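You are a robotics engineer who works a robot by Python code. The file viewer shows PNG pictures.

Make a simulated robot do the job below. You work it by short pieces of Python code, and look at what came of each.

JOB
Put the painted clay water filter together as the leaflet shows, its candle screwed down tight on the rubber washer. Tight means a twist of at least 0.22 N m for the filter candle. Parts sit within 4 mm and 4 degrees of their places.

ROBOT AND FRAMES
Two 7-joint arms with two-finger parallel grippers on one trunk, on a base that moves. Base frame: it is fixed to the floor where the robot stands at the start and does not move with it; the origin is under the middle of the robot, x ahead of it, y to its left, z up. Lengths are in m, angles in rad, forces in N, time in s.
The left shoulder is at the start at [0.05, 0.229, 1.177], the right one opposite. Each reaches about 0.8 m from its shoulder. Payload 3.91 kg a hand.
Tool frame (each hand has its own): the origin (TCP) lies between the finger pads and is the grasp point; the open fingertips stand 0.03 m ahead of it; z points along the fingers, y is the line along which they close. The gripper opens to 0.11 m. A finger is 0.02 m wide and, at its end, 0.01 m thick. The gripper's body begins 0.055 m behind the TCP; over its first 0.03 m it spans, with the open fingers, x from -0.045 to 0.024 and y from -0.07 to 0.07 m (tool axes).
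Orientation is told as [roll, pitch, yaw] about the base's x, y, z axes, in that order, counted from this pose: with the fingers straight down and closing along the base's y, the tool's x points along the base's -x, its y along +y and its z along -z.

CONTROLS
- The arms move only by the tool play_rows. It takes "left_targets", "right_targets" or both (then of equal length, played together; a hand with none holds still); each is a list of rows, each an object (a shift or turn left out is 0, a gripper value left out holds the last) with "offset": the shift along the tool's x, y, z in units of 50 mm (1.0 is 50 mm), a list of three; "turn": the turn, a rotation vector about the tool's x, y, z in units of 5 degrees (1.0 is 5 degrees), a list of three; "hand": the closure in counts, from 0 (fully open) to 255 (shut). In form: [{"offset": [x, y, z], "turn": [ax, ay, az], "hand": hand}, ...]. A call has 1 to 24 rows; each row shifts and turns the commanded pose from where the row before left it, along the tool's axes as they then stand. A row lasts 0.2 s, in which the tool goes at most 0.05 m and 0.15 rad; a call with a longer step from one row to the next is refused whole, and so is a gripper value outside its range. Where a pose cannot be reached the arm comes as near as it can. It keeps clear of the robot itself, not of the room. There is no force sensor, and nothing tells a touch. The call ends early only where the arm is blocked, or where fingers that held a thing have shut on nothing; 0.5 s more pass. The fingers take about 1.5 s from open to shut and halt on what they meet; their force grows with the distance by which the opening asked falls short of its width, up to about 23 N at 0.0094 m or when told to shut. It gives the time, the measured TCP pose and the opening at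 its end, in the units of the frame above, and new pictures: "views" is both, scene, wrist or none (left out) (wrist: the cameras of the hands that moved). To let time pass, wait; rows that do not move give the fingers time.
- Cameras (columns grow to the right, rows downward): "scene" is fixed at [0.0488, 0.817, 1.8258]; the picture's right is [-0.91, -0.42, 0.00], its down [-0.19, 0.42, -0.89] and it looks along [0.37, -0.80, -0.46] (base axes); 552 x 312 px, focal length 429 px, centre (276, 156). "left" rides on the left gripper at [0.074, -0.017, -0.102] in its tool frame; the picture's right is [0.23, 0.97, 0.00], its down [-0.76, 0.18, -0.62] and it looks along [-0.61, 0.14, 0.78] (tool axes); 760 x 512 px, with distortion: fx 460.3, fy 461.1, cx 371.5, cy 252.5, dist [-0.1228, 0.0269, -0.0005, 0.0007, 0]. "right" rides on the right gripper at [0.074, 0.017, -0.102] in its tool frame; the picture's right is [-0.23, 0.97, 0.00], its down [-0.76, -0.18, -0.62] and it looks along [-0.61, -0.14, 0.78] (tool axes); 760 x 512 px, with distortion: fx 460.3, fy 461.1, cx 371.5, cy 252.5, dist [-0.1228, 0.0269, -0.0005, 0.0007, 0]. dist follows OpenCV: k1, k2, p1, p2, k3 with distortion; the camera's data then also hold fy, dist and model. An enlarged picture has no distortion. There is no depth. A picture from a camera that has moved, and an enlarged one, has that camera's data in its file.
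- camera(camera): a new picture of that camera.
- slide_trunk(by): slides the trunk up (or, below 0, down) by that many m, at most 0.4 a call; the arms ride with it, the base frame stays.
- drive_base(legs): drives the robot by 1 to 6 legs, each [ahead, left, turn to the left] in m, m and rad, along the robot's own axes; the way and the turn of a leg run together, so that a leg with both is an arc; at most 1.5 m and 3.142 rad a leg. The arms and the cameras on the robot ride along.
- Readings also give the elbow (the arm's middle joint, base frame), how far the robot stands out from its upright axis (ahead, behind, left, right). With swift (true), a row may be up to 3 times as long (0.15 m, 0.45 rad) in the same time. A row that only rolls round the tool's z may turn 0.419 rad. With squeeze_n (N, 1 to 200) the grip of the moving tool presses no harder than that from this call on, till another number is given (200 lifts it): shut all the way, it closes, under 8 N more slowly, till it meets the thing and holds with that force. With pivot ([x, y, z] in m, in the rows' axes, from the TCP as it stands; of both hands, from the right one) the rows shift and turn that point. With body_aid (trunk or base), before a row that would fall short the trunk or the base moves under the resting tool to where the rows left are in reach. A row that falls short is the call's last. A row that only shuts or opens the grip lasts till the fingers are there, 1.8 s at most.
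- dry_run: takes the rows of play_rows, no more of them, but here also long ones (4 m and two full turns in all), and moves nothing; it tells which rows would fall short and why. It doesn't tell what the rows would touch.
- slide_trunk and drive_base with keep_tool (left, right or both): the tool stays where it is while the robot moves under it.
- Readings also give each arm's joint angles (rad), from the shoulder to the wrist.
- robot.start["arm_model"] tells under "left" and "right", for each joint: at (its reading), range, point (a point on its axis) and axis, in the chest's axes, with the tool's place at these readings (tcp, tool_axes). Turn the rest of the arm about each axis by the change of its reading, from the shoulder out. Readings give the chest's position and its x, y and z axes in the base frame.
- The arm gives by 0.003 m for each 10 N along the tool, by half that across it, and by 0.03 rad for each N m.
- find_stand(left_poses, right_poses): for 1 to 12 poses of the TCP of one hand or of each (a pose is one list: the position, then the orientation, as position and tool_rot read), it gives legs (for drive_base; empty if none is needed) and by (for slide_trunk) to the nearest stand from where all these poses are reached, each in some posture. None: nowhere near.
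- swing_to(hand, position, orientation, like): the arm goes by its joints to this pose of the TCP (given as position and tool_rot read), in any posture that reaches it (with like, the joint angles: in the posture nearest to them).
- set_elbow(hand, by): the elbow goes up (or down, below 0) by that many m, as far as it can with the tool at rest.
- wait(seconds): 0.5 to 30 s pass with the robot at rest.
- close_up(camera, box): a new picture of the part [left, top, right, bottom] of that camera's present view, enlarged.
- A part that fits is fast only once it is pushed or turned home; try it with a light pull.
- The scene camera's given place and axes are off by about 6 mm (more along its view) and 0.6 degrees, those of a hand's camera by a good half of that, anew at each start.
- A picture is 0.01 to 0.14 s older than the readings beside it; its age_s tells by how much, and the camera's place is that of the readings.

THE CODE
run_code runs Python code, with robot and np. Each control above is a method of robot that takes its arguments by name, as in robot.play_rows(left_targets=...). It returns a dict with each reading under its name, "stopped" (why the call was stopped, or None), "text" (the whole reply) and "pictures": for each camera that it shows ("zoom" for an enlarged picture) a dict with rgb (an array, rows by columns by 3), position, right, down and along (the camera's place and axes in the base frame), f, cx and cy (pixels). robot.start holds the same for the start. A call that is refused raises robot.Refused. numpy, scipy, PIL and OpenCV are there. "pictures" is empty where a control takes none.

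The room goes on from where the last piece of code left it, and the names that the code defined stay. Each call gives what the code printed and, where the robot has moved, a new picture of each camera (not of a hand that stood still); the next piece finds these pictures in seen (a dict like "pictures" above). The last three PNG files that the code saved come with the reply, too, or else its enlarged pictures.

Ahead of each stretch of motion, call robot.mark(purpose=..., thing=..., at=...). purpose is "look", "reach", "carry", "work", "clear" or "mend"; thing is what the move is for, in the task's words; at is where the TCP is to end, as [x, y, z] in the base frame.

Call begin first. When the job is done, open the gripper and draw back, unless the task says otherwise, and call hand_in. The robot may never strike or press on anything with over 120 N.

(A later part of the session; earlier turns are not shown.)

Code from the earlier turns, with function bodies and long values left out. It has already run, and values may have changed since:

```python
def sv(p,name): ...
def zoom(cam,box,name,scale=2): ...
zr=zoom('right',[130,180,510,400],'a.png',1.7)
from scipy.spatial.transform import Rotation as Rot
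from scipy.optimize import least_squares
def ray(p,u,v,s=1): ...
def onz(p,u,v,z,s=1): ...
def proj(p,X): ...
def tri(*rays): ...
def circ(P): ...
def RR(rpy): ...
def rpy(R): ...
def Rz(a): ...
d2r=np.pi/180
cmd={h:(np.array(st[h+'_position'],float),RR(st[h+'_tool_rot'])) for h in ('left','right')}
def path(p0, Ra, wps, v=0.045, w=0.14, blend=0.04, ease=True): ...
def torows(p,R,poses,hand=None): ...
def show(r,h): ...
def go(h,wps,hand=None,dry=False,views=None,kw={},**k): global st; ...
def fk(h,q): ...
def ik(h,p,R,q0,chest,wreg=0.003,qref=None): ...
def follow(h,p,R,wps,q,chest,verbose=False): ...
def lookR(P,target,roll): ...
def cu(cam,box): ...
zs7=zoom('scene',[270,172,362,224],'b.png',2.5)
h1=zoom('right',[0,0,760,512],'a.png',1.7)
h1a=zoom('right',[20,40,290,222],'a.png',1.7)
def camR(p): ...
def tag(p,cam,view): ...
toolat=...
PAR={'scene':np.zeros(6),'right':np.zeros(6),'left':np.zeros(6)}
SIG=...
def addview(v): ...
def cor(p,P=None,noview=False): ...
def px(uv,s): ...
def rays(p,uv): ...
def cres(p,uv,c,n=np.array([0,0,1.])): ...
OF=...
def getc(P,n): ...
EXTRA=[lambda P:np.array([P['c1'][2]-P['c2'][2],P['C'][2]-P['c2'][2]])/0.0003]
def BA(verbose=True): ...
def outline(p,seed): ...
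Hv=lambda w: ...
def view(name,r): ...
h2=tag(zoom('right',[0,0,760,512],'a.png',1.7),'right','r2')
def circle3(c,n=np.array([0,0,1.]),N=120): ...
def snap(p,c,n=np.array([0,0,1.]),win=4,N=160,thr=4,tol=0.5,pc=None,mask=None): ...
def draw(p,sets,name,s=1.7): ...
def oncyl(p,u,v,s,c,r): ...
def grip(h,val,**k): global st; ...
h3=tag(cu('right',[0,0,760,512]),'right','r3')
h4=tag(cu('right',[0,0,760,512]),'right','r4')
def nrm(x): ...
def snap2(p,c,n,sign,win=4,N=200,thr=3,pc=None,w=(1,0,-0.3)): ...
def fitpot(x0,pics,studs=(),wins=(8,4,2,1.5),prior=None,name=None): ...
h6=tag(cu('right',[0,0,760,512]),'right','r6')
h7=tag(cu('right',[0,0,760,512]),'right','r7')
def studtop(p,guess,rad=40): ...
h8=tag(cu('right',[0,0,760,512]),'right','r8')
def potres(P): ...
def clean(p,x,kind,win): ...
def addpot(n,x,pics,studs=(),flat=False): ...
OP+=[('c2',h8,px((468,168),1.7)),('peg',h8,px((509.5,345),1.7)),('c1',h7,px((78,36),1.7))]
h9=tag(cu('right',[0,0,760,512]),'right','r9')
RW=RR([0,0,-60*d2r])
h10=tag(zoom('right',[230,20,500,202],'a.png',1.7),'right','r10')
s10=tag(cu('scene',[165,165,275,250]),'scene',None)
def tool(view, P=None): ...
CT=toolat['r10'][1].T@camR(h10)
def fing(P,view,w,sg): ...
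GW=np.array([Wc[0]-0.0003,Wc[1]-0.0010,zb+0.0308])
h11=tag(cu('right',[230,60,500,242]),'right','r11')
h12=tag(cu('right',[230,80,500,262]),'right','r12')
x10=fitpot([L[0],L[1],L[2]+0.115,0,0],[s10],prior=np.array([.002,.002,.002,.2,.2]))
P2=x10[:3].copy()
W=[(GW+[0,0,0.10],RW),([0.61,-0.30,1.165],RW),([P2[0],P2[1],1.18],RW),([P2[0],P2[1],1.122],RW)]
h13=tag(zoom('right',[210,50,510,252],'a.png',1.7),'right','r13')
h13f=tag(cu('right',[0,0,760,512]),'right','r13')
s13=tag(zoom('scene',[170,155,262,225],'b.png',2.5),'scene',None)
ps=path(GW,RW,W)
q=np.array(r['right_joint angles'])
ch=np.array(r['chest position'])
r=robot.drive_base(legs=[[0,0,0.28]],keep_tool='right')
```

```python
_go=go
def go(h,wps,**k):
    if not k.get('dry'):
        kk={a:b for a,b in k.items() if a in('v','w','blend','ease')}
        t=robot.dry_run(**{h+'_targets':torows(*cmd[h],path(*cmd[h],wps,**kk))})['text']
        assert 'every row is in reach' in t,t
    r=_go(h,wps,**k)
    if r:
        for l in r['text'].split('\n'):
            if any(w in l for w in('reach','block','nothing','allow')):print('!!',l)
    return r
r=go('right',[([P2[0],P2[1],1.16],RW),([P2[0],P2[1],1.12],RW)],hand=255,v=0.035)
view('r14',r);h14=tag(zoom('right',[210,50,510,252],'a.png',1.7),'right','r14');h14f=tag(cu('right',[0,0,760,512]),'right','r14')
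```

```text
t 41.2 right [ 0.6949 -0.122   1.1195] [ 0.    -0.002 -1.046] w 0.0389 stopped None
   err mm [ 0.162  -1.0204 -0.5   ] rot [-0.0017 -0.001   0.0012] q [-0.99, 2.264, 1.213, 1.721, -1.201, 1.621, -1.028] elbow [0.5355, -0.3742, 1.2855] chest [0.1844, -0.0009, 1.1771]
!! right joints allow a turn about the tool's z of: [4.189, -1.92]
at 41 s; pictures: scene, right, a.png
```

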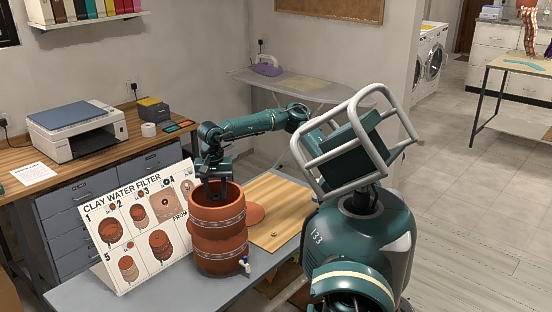

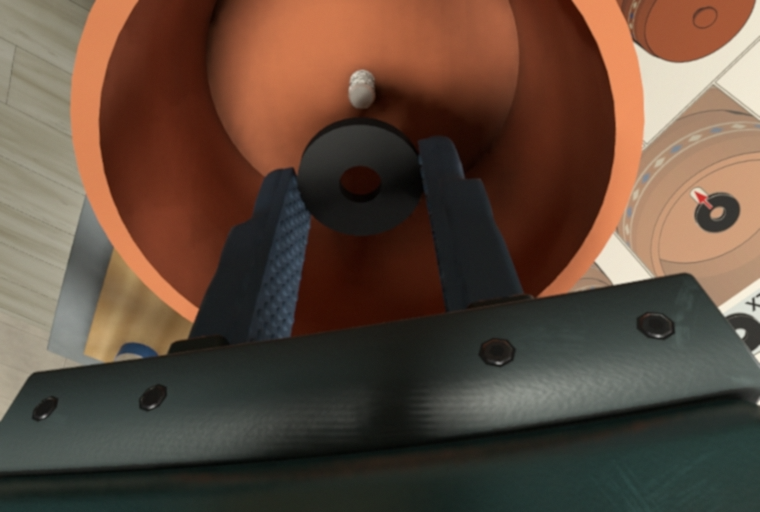

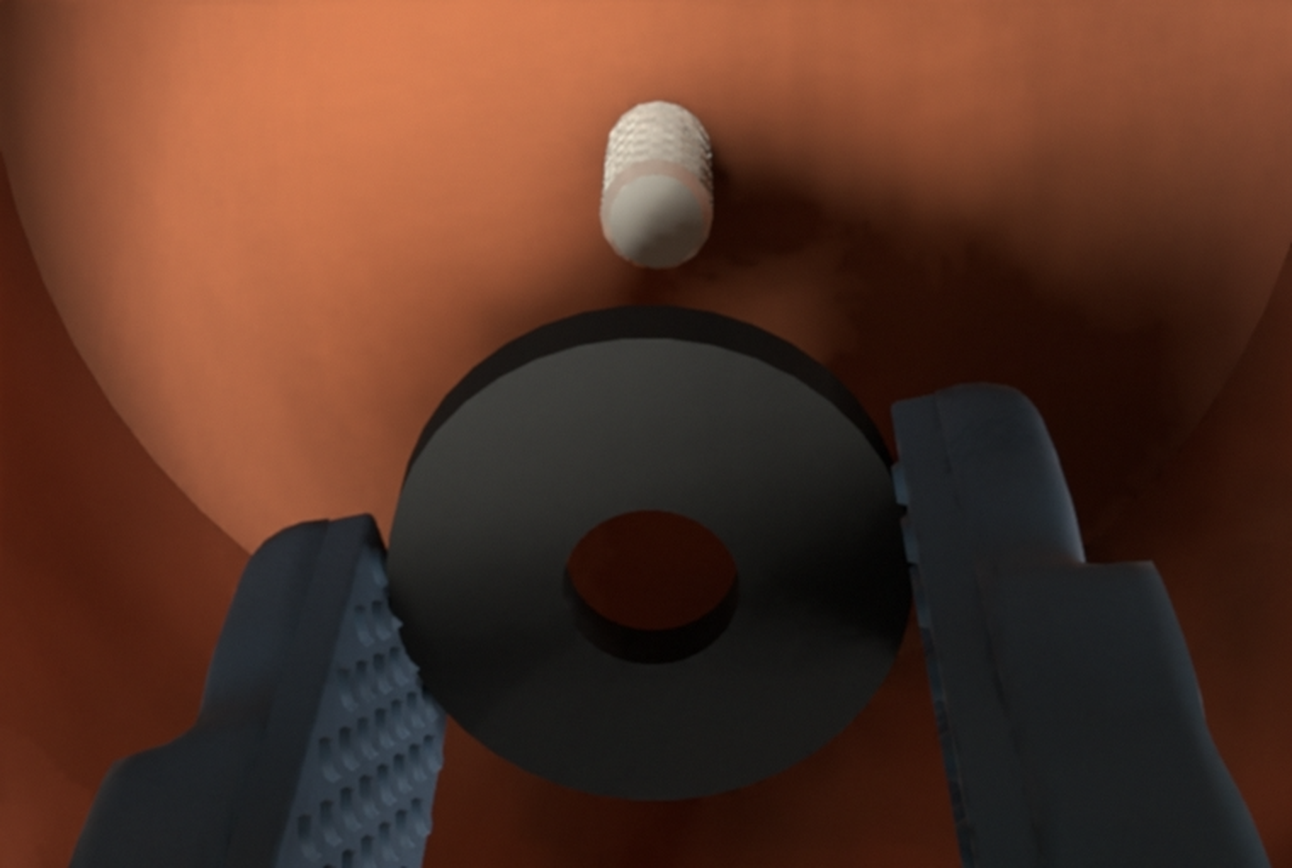

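```python
def fitc(p,uv,c0,n=np.array([0,0,1.]),freez=True):
    c=cor(p);s=least_squares(lambda y:np.r_[cres(c,uv,np.r_[y,c0[3]],n),(y[2]-c0[2])/(0.002 if freez else 1e-5)],c0[:3],x_scale=0.001);return s.x,s.fun
wuv=px([(386,590),(914,575),(652,800),(652,338),(470,734),(830,738)],1.7)
t,R=toolat['r14'];w14,res=fitc(h14,wuv,np.r_[t-[0,0,0.0246],0.02]);print('washer',w14,res,'in tool',R.T@(w14-t))
print('hole',circ([onz(cor(h14),*q,w14[2],1.7) for q in [(563,587),(740,587),(652,510),(652,664)]]))
suv=px((656.5,221),1.7)
x14=fitpot(x10,[h14f],[(h14,suv)],wins=(10,4,2),name='a.png')
print('stud top',x14[:3]-0.085*nrm(x14),onz(cor(h14),656.5,221,P2[2]-0.085,1.7))
addpot('x10',x10,[s10,s13,h13f,h14f],[(h14,suv)]);EXTRA.append(lambda P:P['x10'][3:]/0.0005)
OP+=[('peg',h13,px((142,357),1.7))]
PAR['foff']=np.zeros(3);SIG['foff']=np.array([0.0007,0.001,0.0001])
def fing(P,view,w,sg):t,R=tool(view,P);return t+R@((np.array([0.01,w/2,0.03])+P['fin'])*[sg[0],sg[1],1]+P['foff'])
OF=OF[4:]
BA(False)
for k in ('scene','right','fin','foff','r14','x10','stud','W','c2','C','L','Lid'):print(k,PAR[k])
t,R=tool('r14');w14,res=fitc(h14,wuv,np.r_[t-[0,0,0.0246],PAR['W'][3]]);wt=R.T@(w14-t);print('washer',w14,'in tool',wt,'to go',(PAR['x10'][:3]-w14)*1000,'tool-cmd',(t-cmd['right'][0])*1000)
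```

```text
washer [ 0.6948 -0.1203  1.094 ] [-0.5099 -0.4942 -0.3496  0.4285  0.6168  0.5884 -0.4382] in tool [0.0015 0.0007 0.0255]
hole [ 0.6949 -0.1204  0.0067  0.    ]
pot [ 0.6939 -0.1198  1.1035] tilt deg [0.2002 0.1119] sd [0.0396 0.0541 0.0281 0.9688 1.5473] med 0.34051886971165074 [77, 97] stud res [-0.4429  0.0889]
stud top [ 0.6936 -0.1199  1.0185] [ 0.6937 -0.1197  1.019 ]
x10 scene o 184; x10 scene i 200; x10 scene o 170; x10 scene i 200; x10 right o 46; x10 right i 181; x10 right o 134; x10 right i 198; scene [ 0.0098  0.0055 -0.0008  0.0007 -0.0103  0.0038]
right [ 0.0038  0.0005  0.0014 -0.0022  0.0032 -0.0027]
fin [-0.0006  0.0008 -0.0002]
foff [ 0.0003 -0.0017 -0.    ]
r14 [-0.0003  0.0009  0.0004 -0.0001  0.0003  0.0003]
x10 [ 0.693  -0.1201  1.1042  0.0001  0.0001]
stud [0.085 0.005]
W [ 0.5678 -0.45    0.8525  0.02  ]
c2 [ 0.549  -0.2143  0.8469]
C [ 0.5217 -0.5946  0.8469  0.0271]
L [ 0.6917 -0.12    0.9892  0.0839  0.0757]
Lid [ 0.746  -0.3628  0.8586  0.0856]
washer [ 0.6941 -0.1208  1.0942] in tool [0.0024 0.0004 0.0255] to go [-1.0638  0.7454 10.0038] tool-cmd [ 0.1773 -2.0244 -0.2791]
at 41 s; pictures: a.png
```

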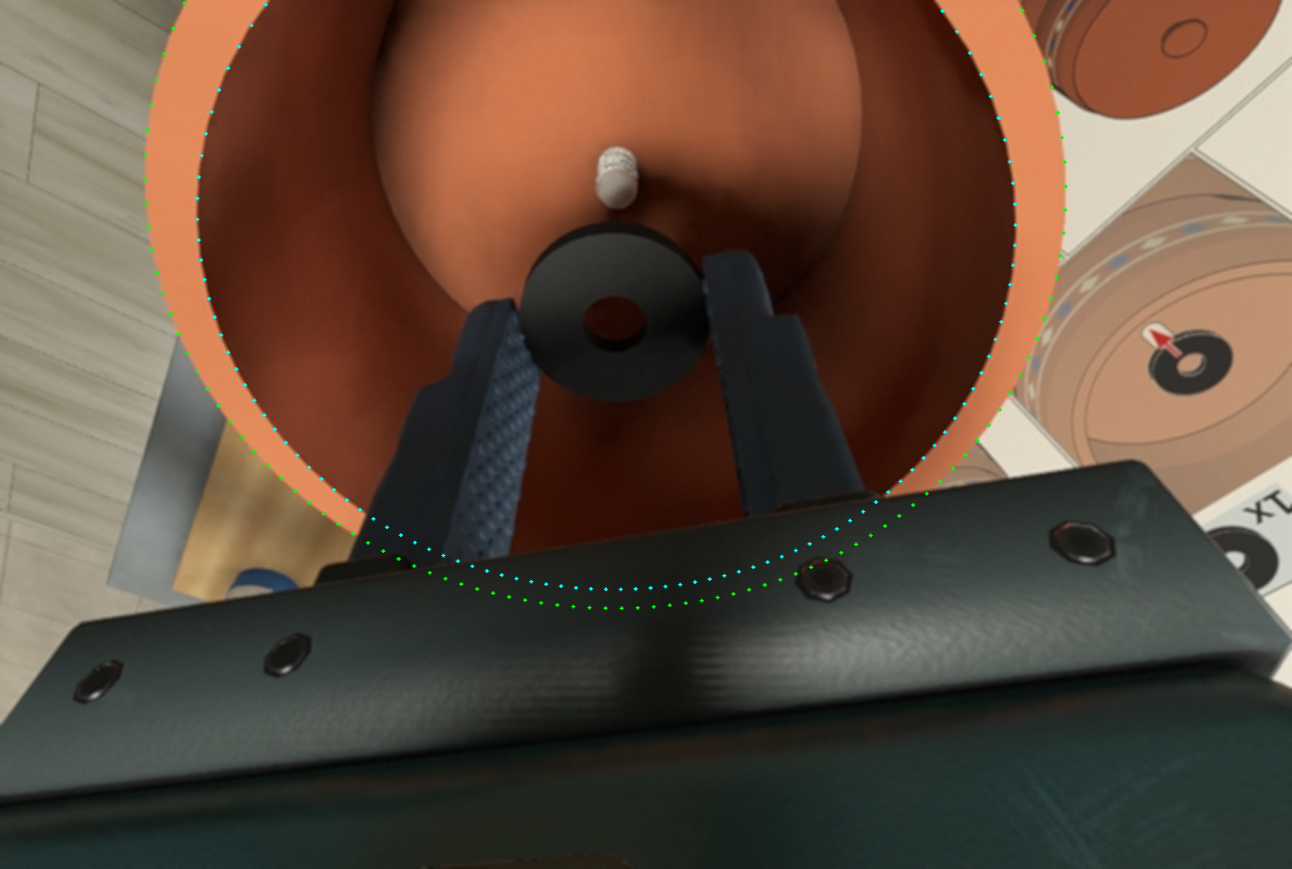

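```python
P2=PAR['x10'][:3].copy();p0=cmd['right'][0]
r=go('right',[(p0+[-0.0009,0.0001,-0.0665],RW)],hand=255,v=0.02)
view('r15',r);h15=tag(zoom('right',[290,130,430,224],'a.png',1.7),'right','r15');h15f=tag(cu('right',[0,0,760,512]),'right','r15')
t,R=tool('r15');print('by readings to go',(P2-[0,0,0.085]-(t+R@wt))*1000)
draw(h15f,[proj(cor(h15f),circle3(np.r_[P2,rr],N=300)) for rr in PAR['U'][3:]],'b.png')
```

```text
t 42.8 right [ 0.6916 -0.1196  1.0537] [ 0.    -0.001 -1.046] w 0.0389 stopped None
   err mm [-2.238   1.2796  0.2   ] rot [-0.0009 -0.0005  0.0012] q [-0.937, 2.29, 0.949, 1.803, -1.201, 1.375, -1.026] elbow [0.5319, -0.3687, 1.2964] chest [0.1844, -0.0009, 1.177]
!! right joints allow a turn about the tool's z of: [4.189, -1.92]
by readings to go [ 2.2758 -2.6809 -8.978 ]
at 43 s; pictures: scene, right, a.png, b.png
```

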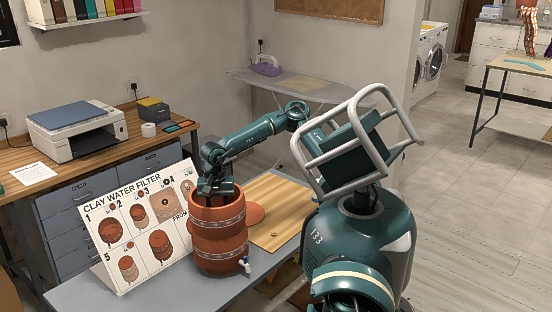

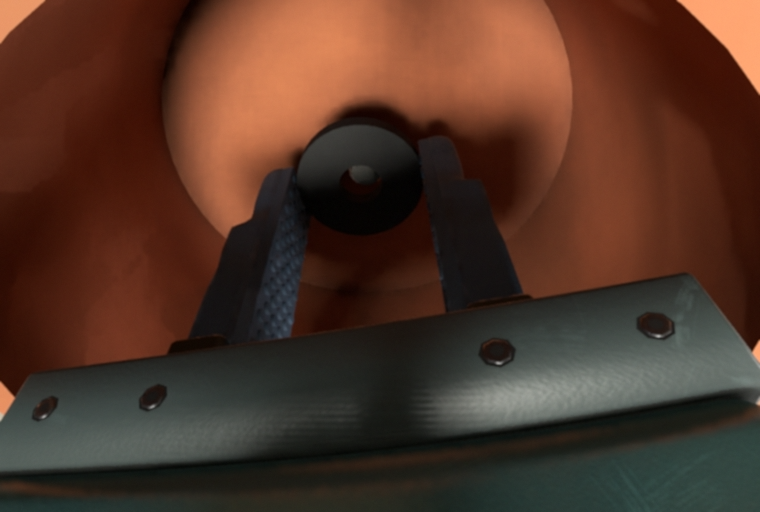

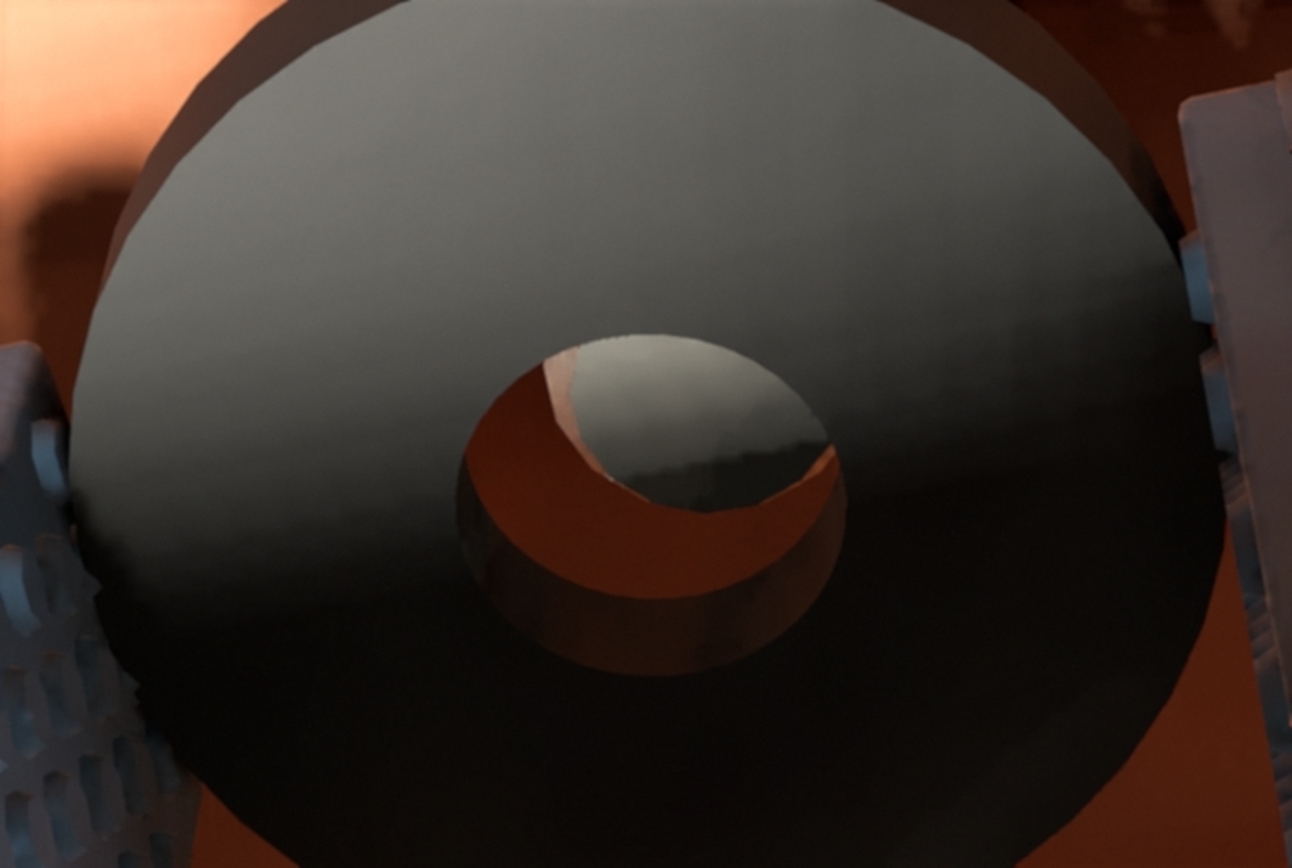

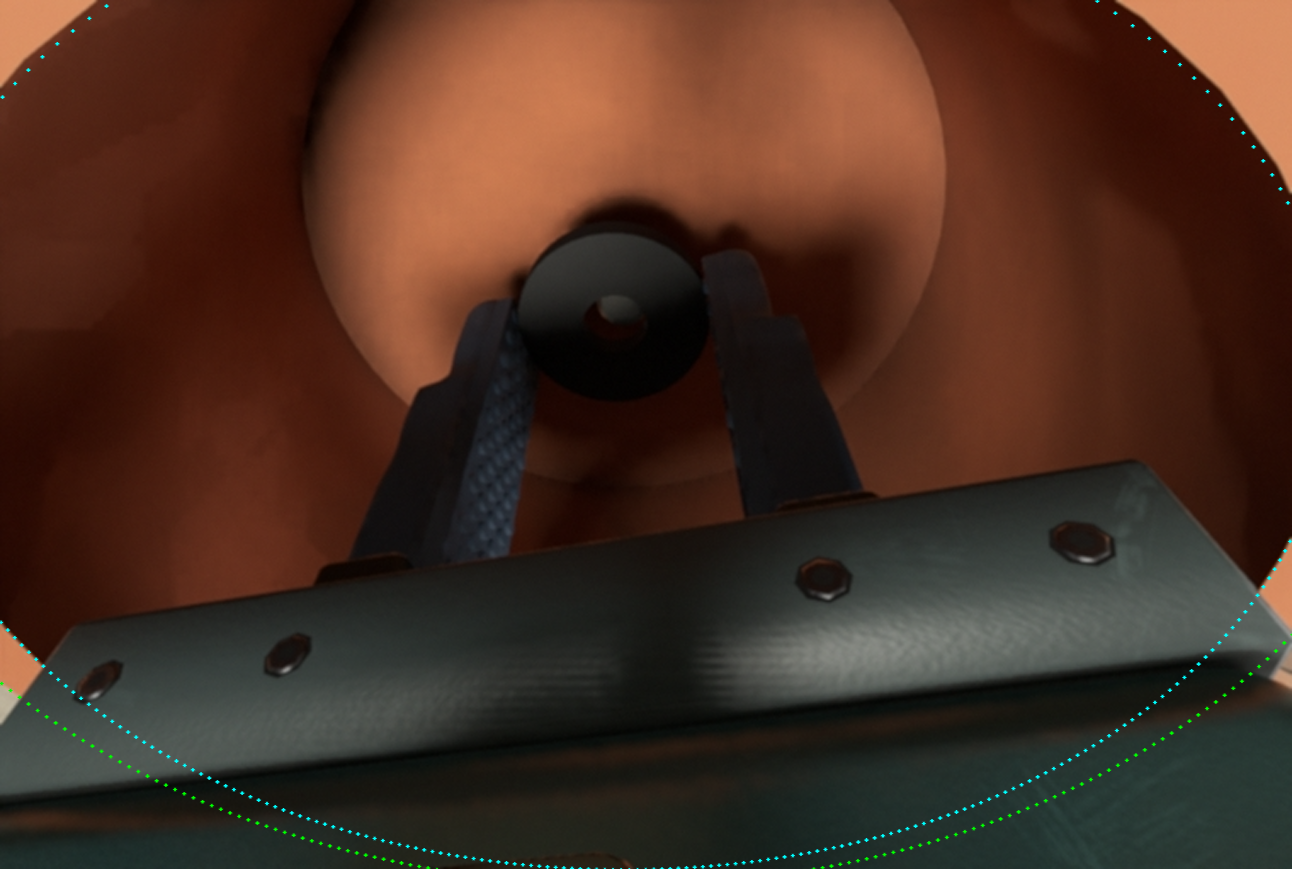

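```python
def relstud(pz,pf,uv,view):
    c=cor(pz);cf=cor(pf);x=np.r_[P2,0,0]
    e=snap2(pf,np.r_[P2,PAR['U'][4]],np.array([0,0,1.]),1,win=12,N=900,thr=12)
    f=lambda y:np.r_[cres(c,uv,np.r_[y-[0,0,0.085],0.005])/1.0,cres(cf,e,np.r_[y,PAR['U'][4]])/1.0]
    s=least_squares(f,P2,x_scale=0.001,loss='soft_l1');print(len(e),np.round(s.fun[:len(uv)],1),np.median(abs(s.fun[len(uv):])))
    t,R=tool(view);d=s.x-[0,0,0.085]-(t+R@wt);print('to go (washer top->stud top) mm',d*1000,'pot',s.x);return d
d=relstud(h15,h15f,px([(571,395),(582,441),(612,480),(655,503),(710,511),(762,501),(805,478),(830,445)],1.7),'r15')
t,R=tool('r15');w=t+R@wt;print(w,circ([onz(cor(h15),*q,w[2],1.7) for q in [(456,505),(847,505),(652,334),(652,677)]]))
```

```text
59 [-0.8 -1.9 -2.6 -1.4 -0.2  0.3 -0.7  0.5] 0.28407072085553886
to go (washer top->stud top) mm [ 2.1314 -2.1722 -8.9595] pot [ 0.6929 -0.1196  1.1043]
[ 0.6908 -0.1174  1.0282] [ 0.691  -0.1199  0.0068  0.    ]
at 43 s; pictures: none, as the robot has not moved
```

```python
c=cor(h14);wc=camR(c).T@(w14-c['position'])
def inhand(p,v): c=cor(p);return c['position']+camR(c)@v
print(h15['position'],h15f['position'],inhand(h15,wc))
for v,p in (('r0',zr),('r1',h1),('r2',h2),('r3',h3),('r4',h4),('r6',h6),('r7',h7),('r8',h8),('r9',h9),('r10',h10),('r11',h11),('r12',h12),('r13',h13),('r14',h14),('r15',h15)):
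    t,R=toolat[v];print(v,R.T@(p['position']-t),Rot.from_matrix(R.T@camR(p)@CT.T).as_rotvec())
d=np.array([0.6929,-0.1196,1.1043-0.085])-inhand(h15,wc);print(d*1000)
```

```text
[ 0.6685 -0.0474  1.1563] [ 0.6685 -0.0474  1.1563] [ 0.6907 -0.1195  1.0287]
r0 [ 0.0765  0.0172 -0.102 ] [-0.0013 -0.0007  0.0004]
r1 [ 0.0752  0.0179 -0.1017] [-0.0005 -0.0017 -0.0015]
r2 [ 0.0738  0.0169 -0.1034] [-0.0029  0.0002  0.0021]
r3 [ 0.0732  0.0163 -0.1025] [ 0.0027  0.0003 -0.0019]
r4 [ 0.0743  0.0164 -0.1022] [-0.0001  0.0002  0.0001]
r6 [ 0.0745  0.0164 -0.1027] [-0.0006 -0.001  -0.002 ]
r7 [ 0.0756  0.0144 -0.1033] [-0.0024  0.001  -0.0019]
r8 [ 0.0733  0.0159 -0.1043] [-0.0029 -0.0002 -0.0028]
r9 [ 0.0739  0.0146 -0.1029] [-0.0038 -0.0006 -0.0016]
r10 [ 0.0749  0.015  -0.1034] [0. 0. 0.]
r11 [ 0.075   0.0156 -0.1045] [-0.0013 -0.0006  0.0013]
r12 [ 0.0745  0.0157 -0.1041] [-0.0015  0.0009 -0.0008]
r13 [ 0.0755  0.0149 -0.1015] [ 0.0013 -0.0034 -0.0011]
r14 [ 0.0756  0.0174 -0.1023] [0.0003 0.0008 0.0022]
r15 [ 0.074   0.0162 -0.1027] [ 0.0006 -0.0004 -0.0003]
[ 2.1649 -0.098  -9.4463]
at 43 s; pictures: none, as the robot has not moved
```

```python
p0=cmd['right'][0]
r=go('right',[(p0+[0.0019,0.0,-0.0027],RW)],hand=255,v=0.004)
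view('r16',r);h16=tag(zoom('right',[290,130,430,224],'a.png',1.7),'right','r16');h16f=tag(cu('right',[0,0,760,512]),'right','r16')
```

```text
t 43.7 right [ 0.695  -0.1189  1.0517] [-0.002 -0.002 -1.046] w 0.0389 stopped None
   err mm [-0.738   1.9796  0.9   ] rot [-0.0027  0.0007  0.0012] q [-0.944, 2.295, 0.948, 1.791, -1.203, 1.372, -1.035] elbow [0.5341, -0.3697, 1.2944] chest [0.1844, -0.0009, 1.177]
!! right joints allow a turn about the tool's z of: [4.189, -1.92]
at 44 s; pictures: scene, right, a.png
```

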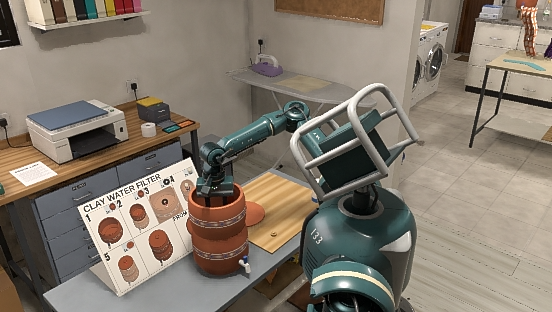

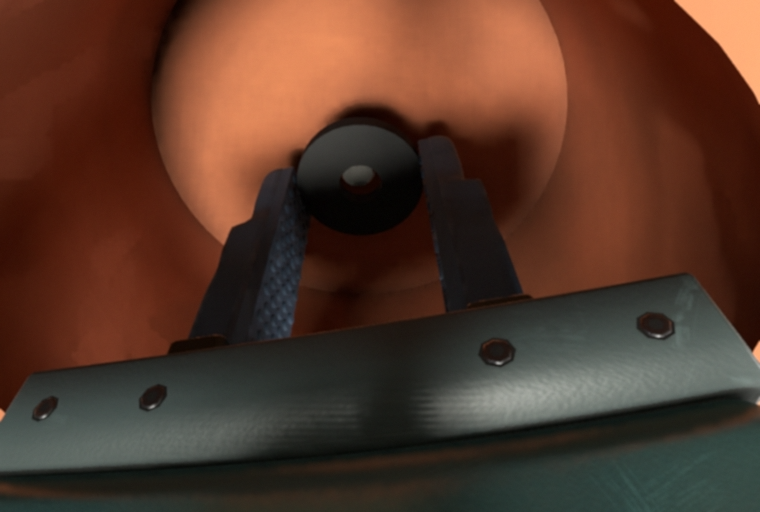

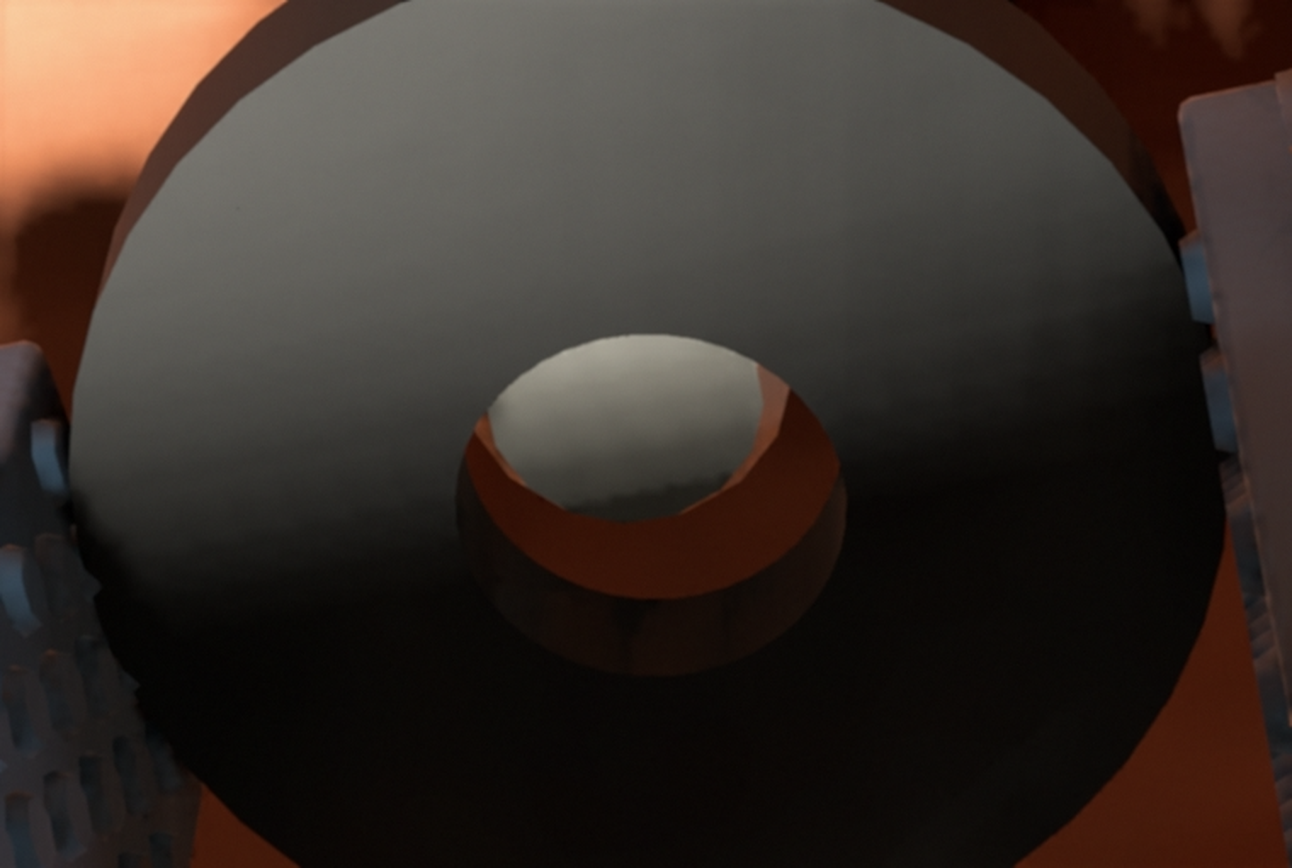

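```python
def relstud(pz,pf,uv):
    c=cor(pz);cf=cor(pf)
    e=snap2(pf,np.r_[P2,PAR['U'][4]],np.array([0,0,1.]),1,win=14,N=900,thr=12)
    f=lambda y:np.r_[cres(c,uv,np.r_[y-[0,0,0.085],0.005])/1.0,cres(cf,e,np.r_[y,PAR['U'][4]])/1.0]
    s=least_squares(f,P2,x_scale=0.001,loss='soft_l1');print(len(e),np.round(s.fun[:len(uv)],1),np.median(abs(s.fun[len(uv):])))
    d=s.x-[0,0,0.085]-inhand(pz,wc);print('to go (washer top->stud top) mm',d*1000,'pot',s.x);return d
d=relstud(h16,h16f,px([(494,440),(523,483),(568,511),(625,521),(682,511),(728,482),(756,441),(762,400)],1.7))
p0=cmd['right'][0]
r=go('right',[(p0+[0.6*d[0],0.6*d[1],-0.001],RW),(p0+[0.6*d[0],0.6*d[1],-0.0055],RW)],hand=255,v=0.003)
view('r17',r);h17=tag(zoom('right',[290,130,430,224],'a.png',1.7),'right','r17');h17f=tag(cu('right',[0,0,760,512]),'right','r17')
```

```text
42 [-0.2 -1.4 -1.4 -0.8 -1.  -1.1 -1.   0.4] 0.393872492872572
to go (washer top->stud top) mm [-1.0252 -0.0243 -7.1561] pot [ 0.6937 -0.1195  1.1054]
t 44.9 right [ 0.6943 -0.1207  1.0457] [ 0.    -0.002 -1.046] w 0.0389 stopped None
   err mm [-0.8229  0.1942  0.4   ] rot [-0.0017 -0.001   0.0012] q [-0.951, 2.293, 0.941, 1.798, -1.211, 1.358, -1.03] elbow [0.5358, -0.3697, 1.2921] chest [0.1844, -0.0009, 1.177]
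!! right joints allow a turn about the tool's z of: [4.189, -1.92]
at 45 s; pictures: scene, right, a.png
```

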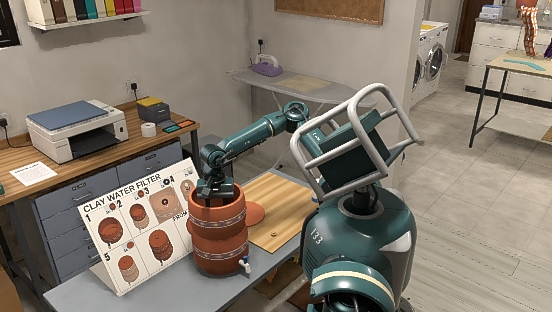

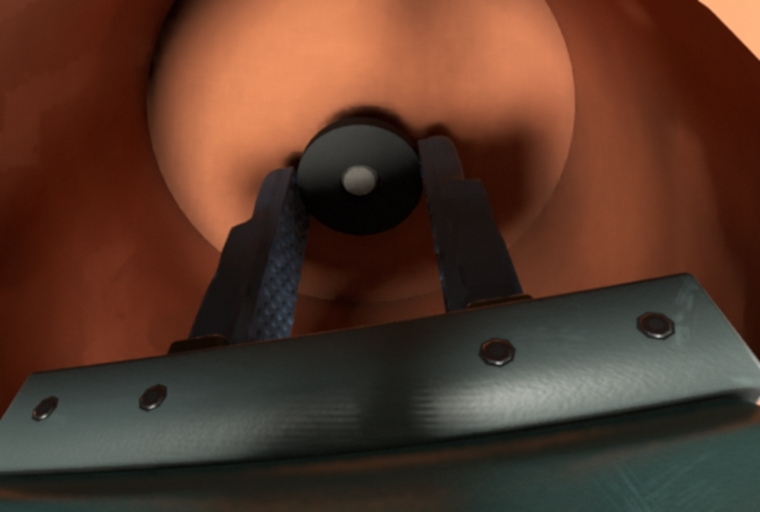

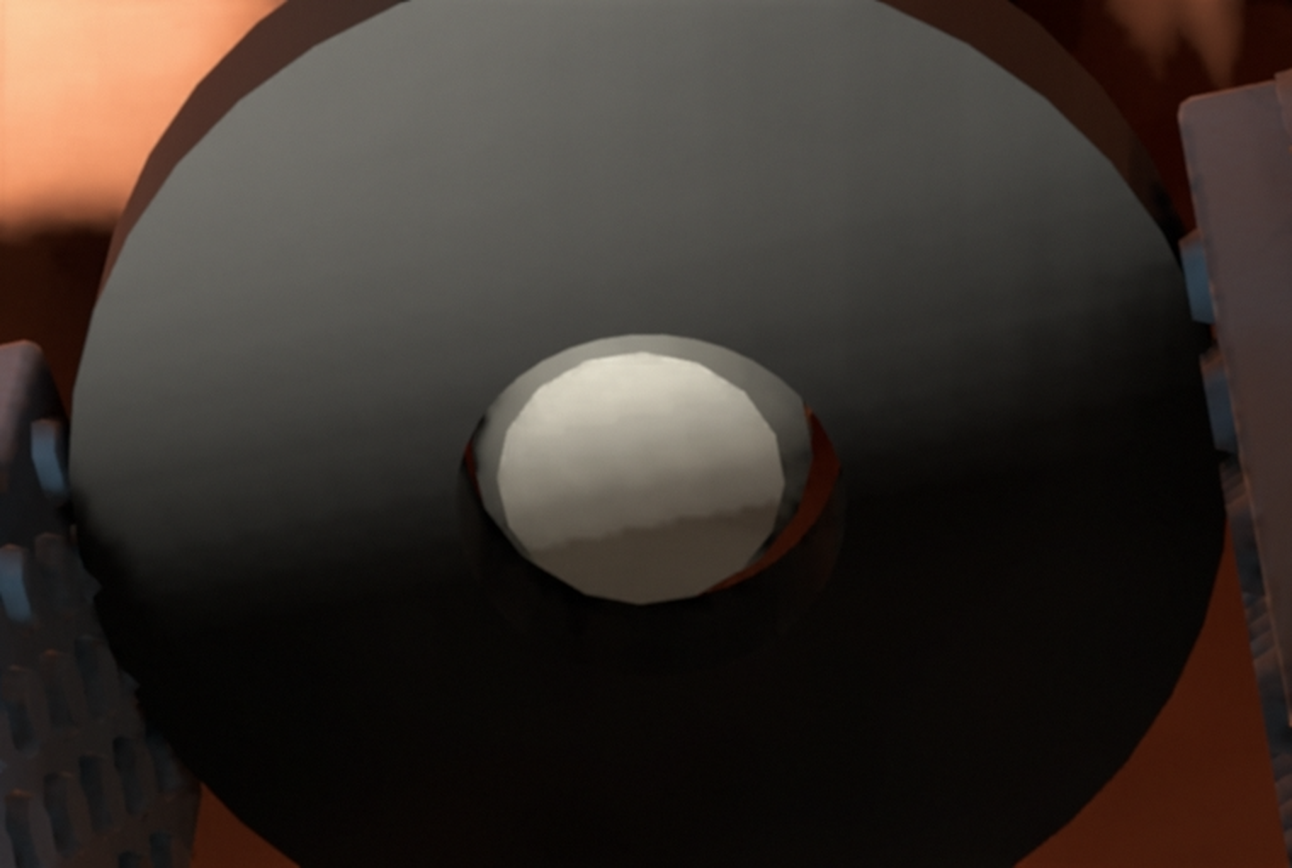

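```python
p0=cmd['right'][0]
r=go('right',[(p0+[-0.0001,0,-0.0165],RW)],hand=255,v=0.005)
view('r18',r);h18=tag(zoom('right',[260,100,470,260],'a.png',1.7),'right','r18');h18f=tag(cu('right',[0,0,760,512]),'right','r18')
s18=tag(zoom('scene',[170,155,262,225],'b.png',2.5),'scene',None)
x18=fitpot(PAR['x10'],[s18],prior=np.array([.002,.002,.0001,.2,.2]),wins=(4,2,1.5))
```

```text
t 46.4 right [ 0.6951 -0.1183  1.0299] [-0.002 -0.002 -1.046] w 0.0389 stopped None
   err mm [0.0771 2.5942 1.1   ] rot [-0.0027  0.0007  0.0012] q [-0.935, 2.321, 0.86, 1.803, -1.199, 1.285, -1.038] elbow [0.5343, -0.3605, 1.2976] chest [0.1859, -0.0004, 1.1768]
!! right joints allow a turn about the tool's z of: [4.189, -1.92]
pot [ 0.693  -0.1201  1.1042] tilt deg [0.0591 0.0028] sd [0.108  0.1486 0.109  0.6276 0.5536] med 0.2477202844038898 [153, 160] stud res []
at 46 s; pictures: scene, right, a.png, b.png
```

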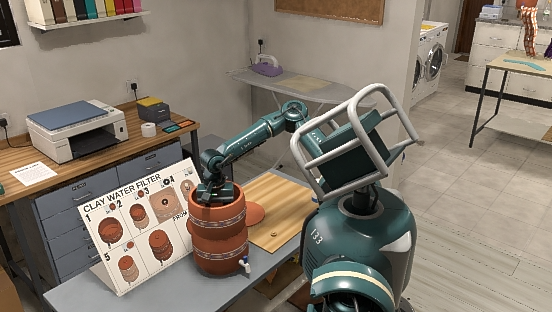

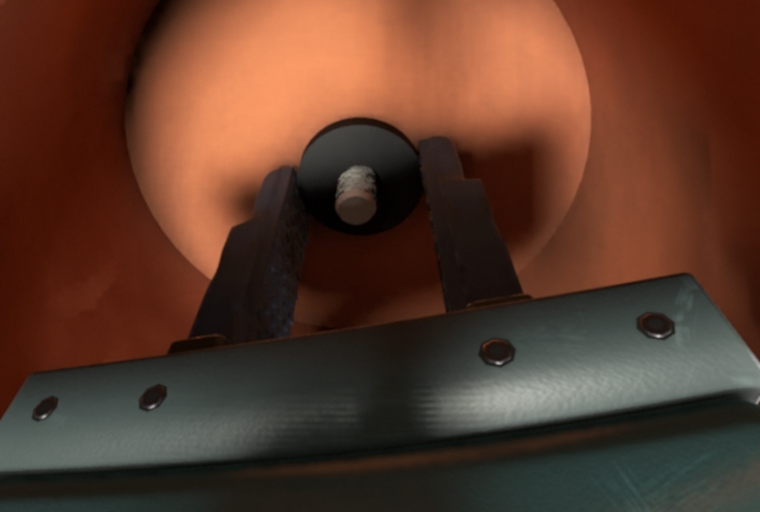

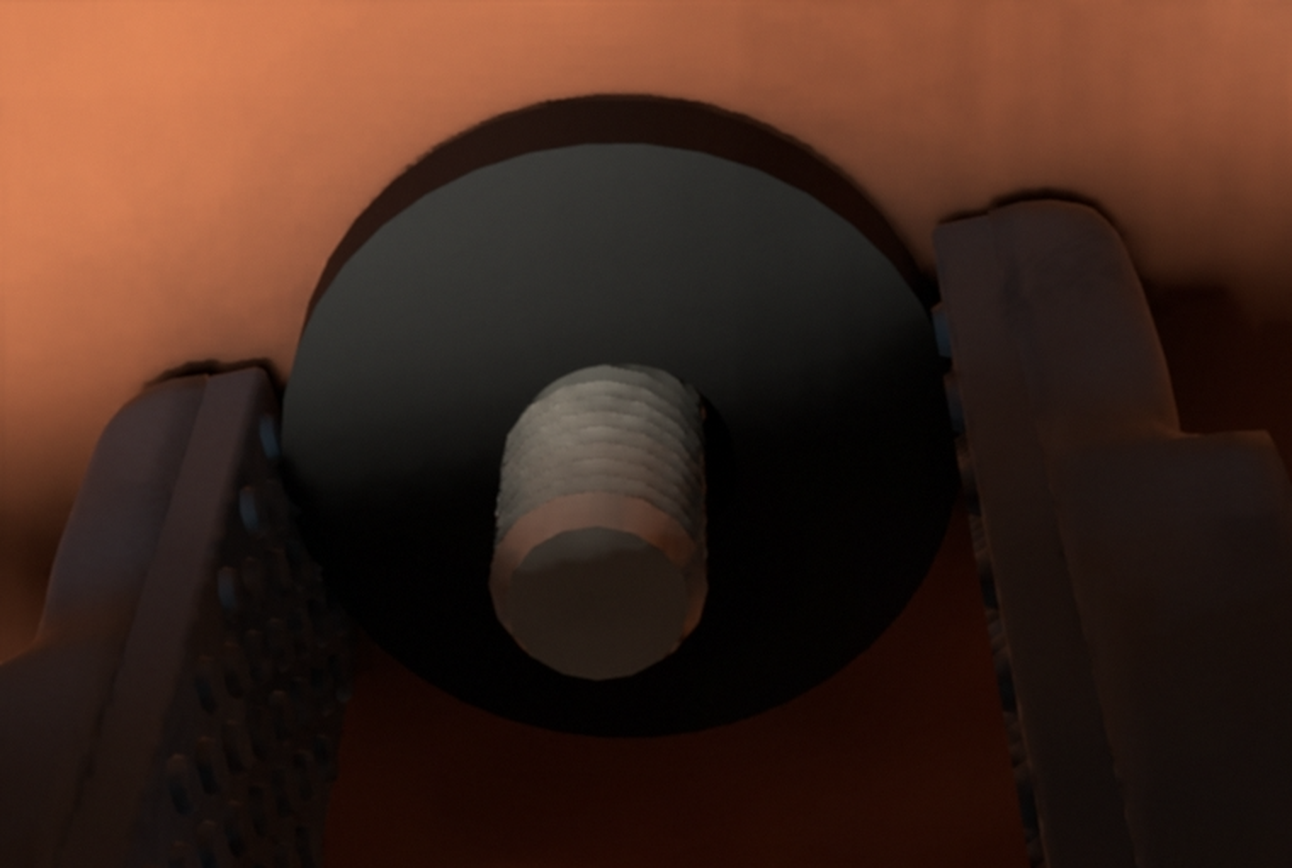

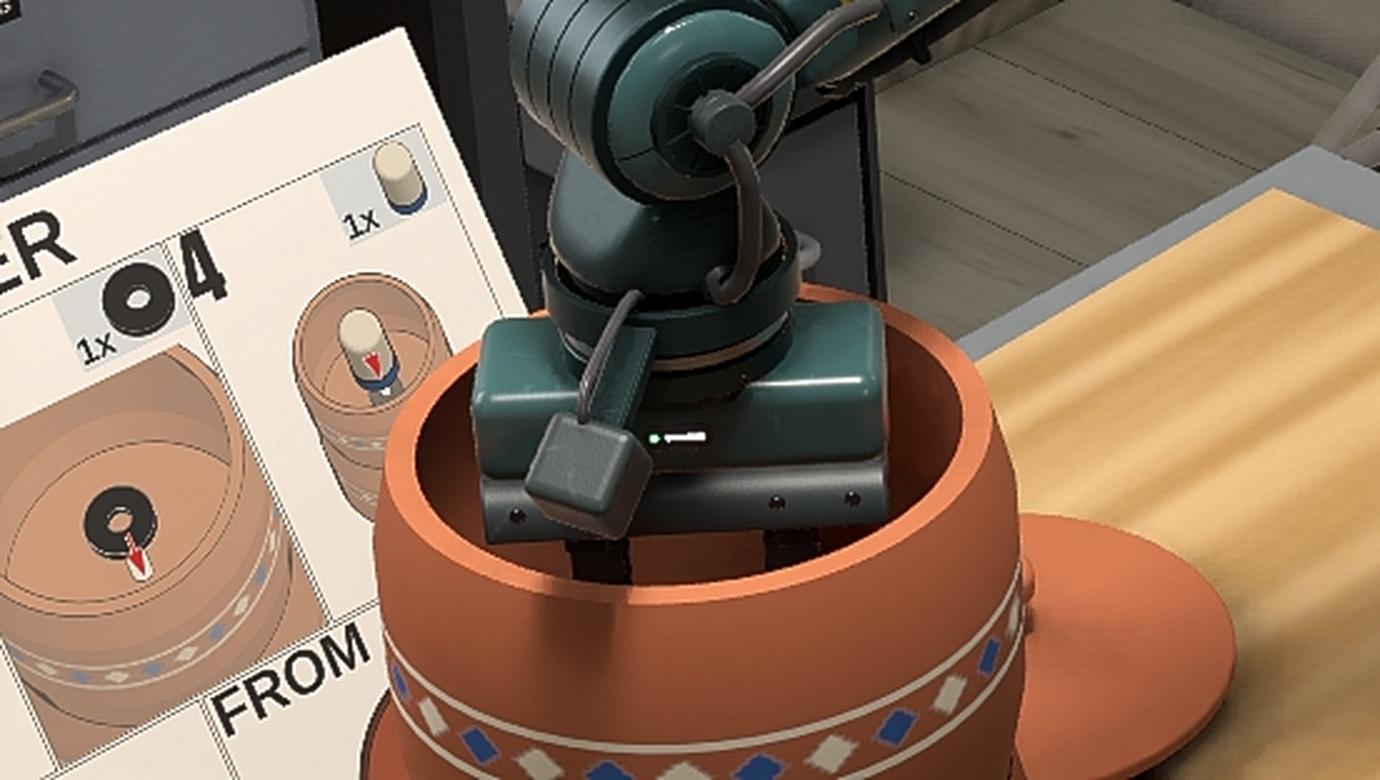

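```python
p0=cmd['right'][0];cmd_washer=p0.copy()
robot.mark(purpose='clear',thing='rubber washer',at=[p0[0],p0[1],1.16])
r=grip('right',Hv(0.075))
view('r19',r);h19=tag(zoom('right',[260,100,470,260],'a.png',1.7),'right','r19')
C=PAR['C'].copy()
def prof(p,pts,s,c,zs_):
    cc=cor(p);d=rays(cc,px(pts,s))
    for z in zs_:
        X=cc['position']+d*((c[2]+z-cc['position'][2])/d[:,2])[:,None];print(z,np.linalg.norm(X[:,:2]-c[:2],axis=1))
prof(zs7,[(633,200),(828,200),(630,330),(822,330),(732,99),(660,120),(805,120)],2.5,C,[0.02,0.06,0.07,0.08,0.085,0.09])
prof(h1a,[(125,610),(310,764),(185,712)],1.7,C,[0.07,0.08,0.085,0.09,0.095])
```

```text
t 47.1 right [ 0.6952 -0.1183  1.0299] [-0.002 -0.002 -1.046] w 0.075 stopped None
   err mm [0.1771 2.5942 1.1   ] rot [-0.0027  0.0007  0.0012] q [-0.934, 2.32, 0.86, 1.803, -1.199, 1.285, -1.038] elbow [0.5343, -0.3605, 1.2976] chest [0.186, -0.0004, 1.1768]
0.02 [0.0797 0.0846 0.0268 0.0287 0.1338 0.1218 0.1255]
0.06 [0.0281 0.0297 0.0617 0.0573 0.0658 0.0563 0.0595]
0.07 [0.0273 0.0259 0.0762 0.0716 0.0487 0.0409 0.0437]
0.08 [0.0352 0.0316 0.0911 0.0865 0.0317 0.0275 0.0293]
0.085 [0.0411 0.037  0.0986 0.094  0.0232 0.0225 0.0234]
0.09 [0.0476 0.0432 0.1062 0.1016 0.0147 0.0201 0.0195]
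0.07 [0.0328 0.0341 0.037 ]
0.08 [0.0257 0.0263 0.0266]
0.085 [0.0231 0.0231 0.0214]
0.09 [0.0212 0.0206 0.0162]
0.095 [0.0205 0.0193 0.0111]
at 47 s; pictures: scene, right, a.png
```

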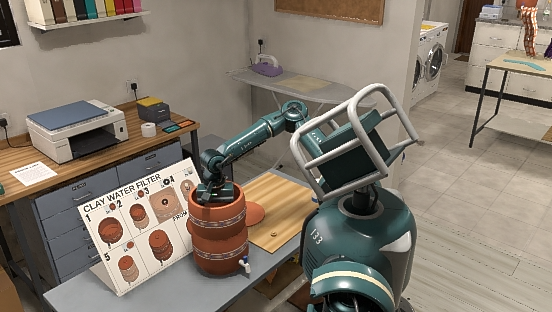

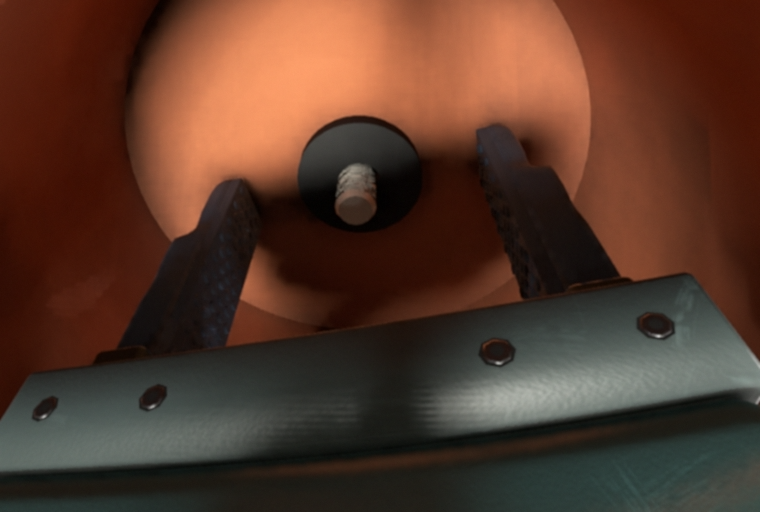

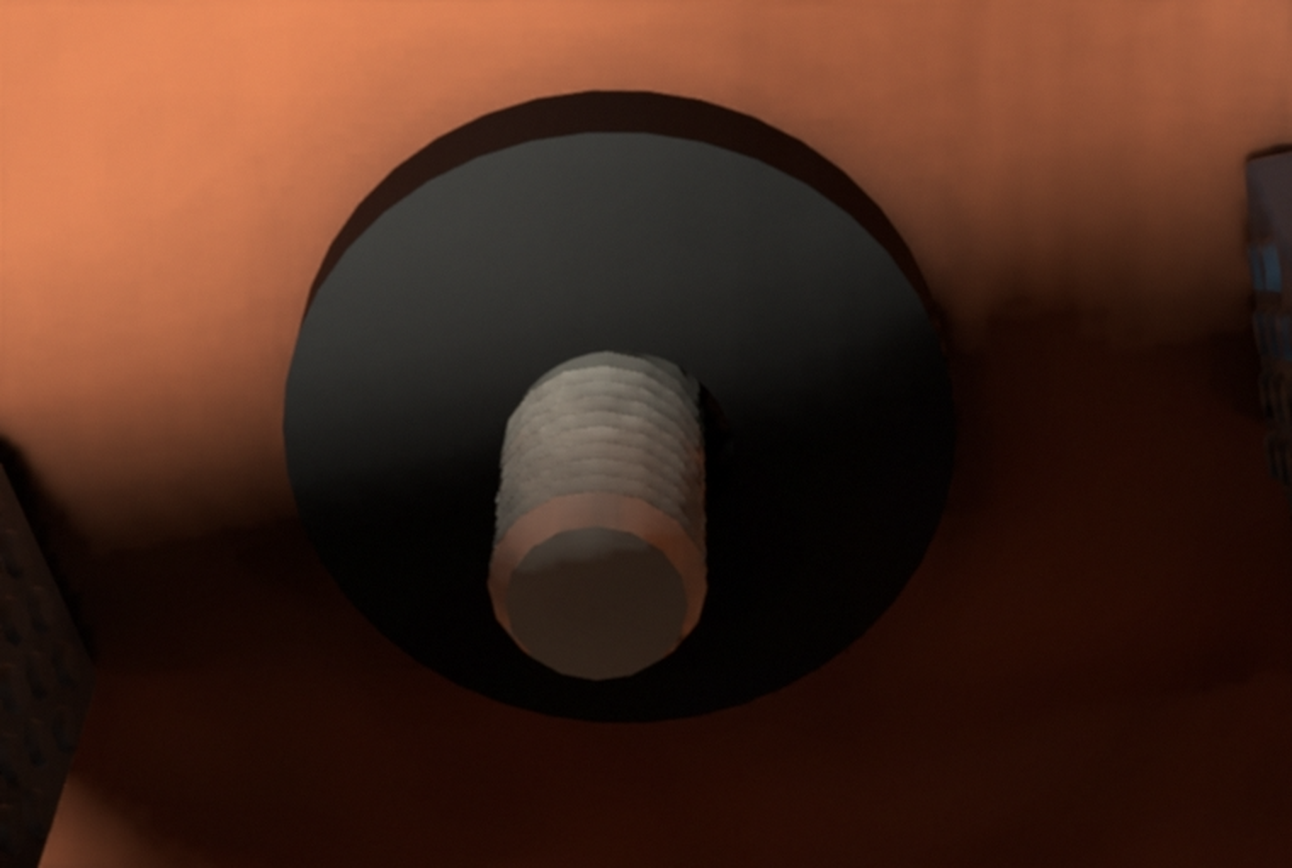

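```python
GC=np.array([C[0]+0.0007,C[1]-0.0007,C[2]+0.058]);RC=RR([0,0,-55*d2r])
robot.mark(purpose='reach',thing='filter candle',at=GC.tolist())
W=[([p0[0],p0[1],1.17],RW),([0.64,-0.27,1.16],RW),(GC+[0,0,0.11],RC),(GC,RC)]
r=go('right',W,hand=Hv(0.075),blend=0.03)
view('r20',r);h20=tag(zoom('right',[180,60,560,350],'a.png',1.7),'right','r20')
draw(h20,[proj(cor(h20),circle3(C)),proj(cor(h20),circle3(C+[0,0,0.078,-0.0012]))],'a.png')
```

```text
t 53.6 right [ 0.5215 -0.596   0.9053] [ 0.001 -0.004 -0.964] w 0.075 stopped None
   err mm [-0.9012 -0.6517  0.434 ] rot [-0.0027 -0.0031 -0.0041] q [1.002, 2.051, -1.6, 1.588, -1.29, 1.035, -2.442] elbow [0.2748, -0.5089, 1.2431] chest [0.186, -0.0004, 1.177]
!! right joints allow a turn about the tool's z of: [6.283, -0.524]
at 54 s; pictures: scene, right, a.png
```

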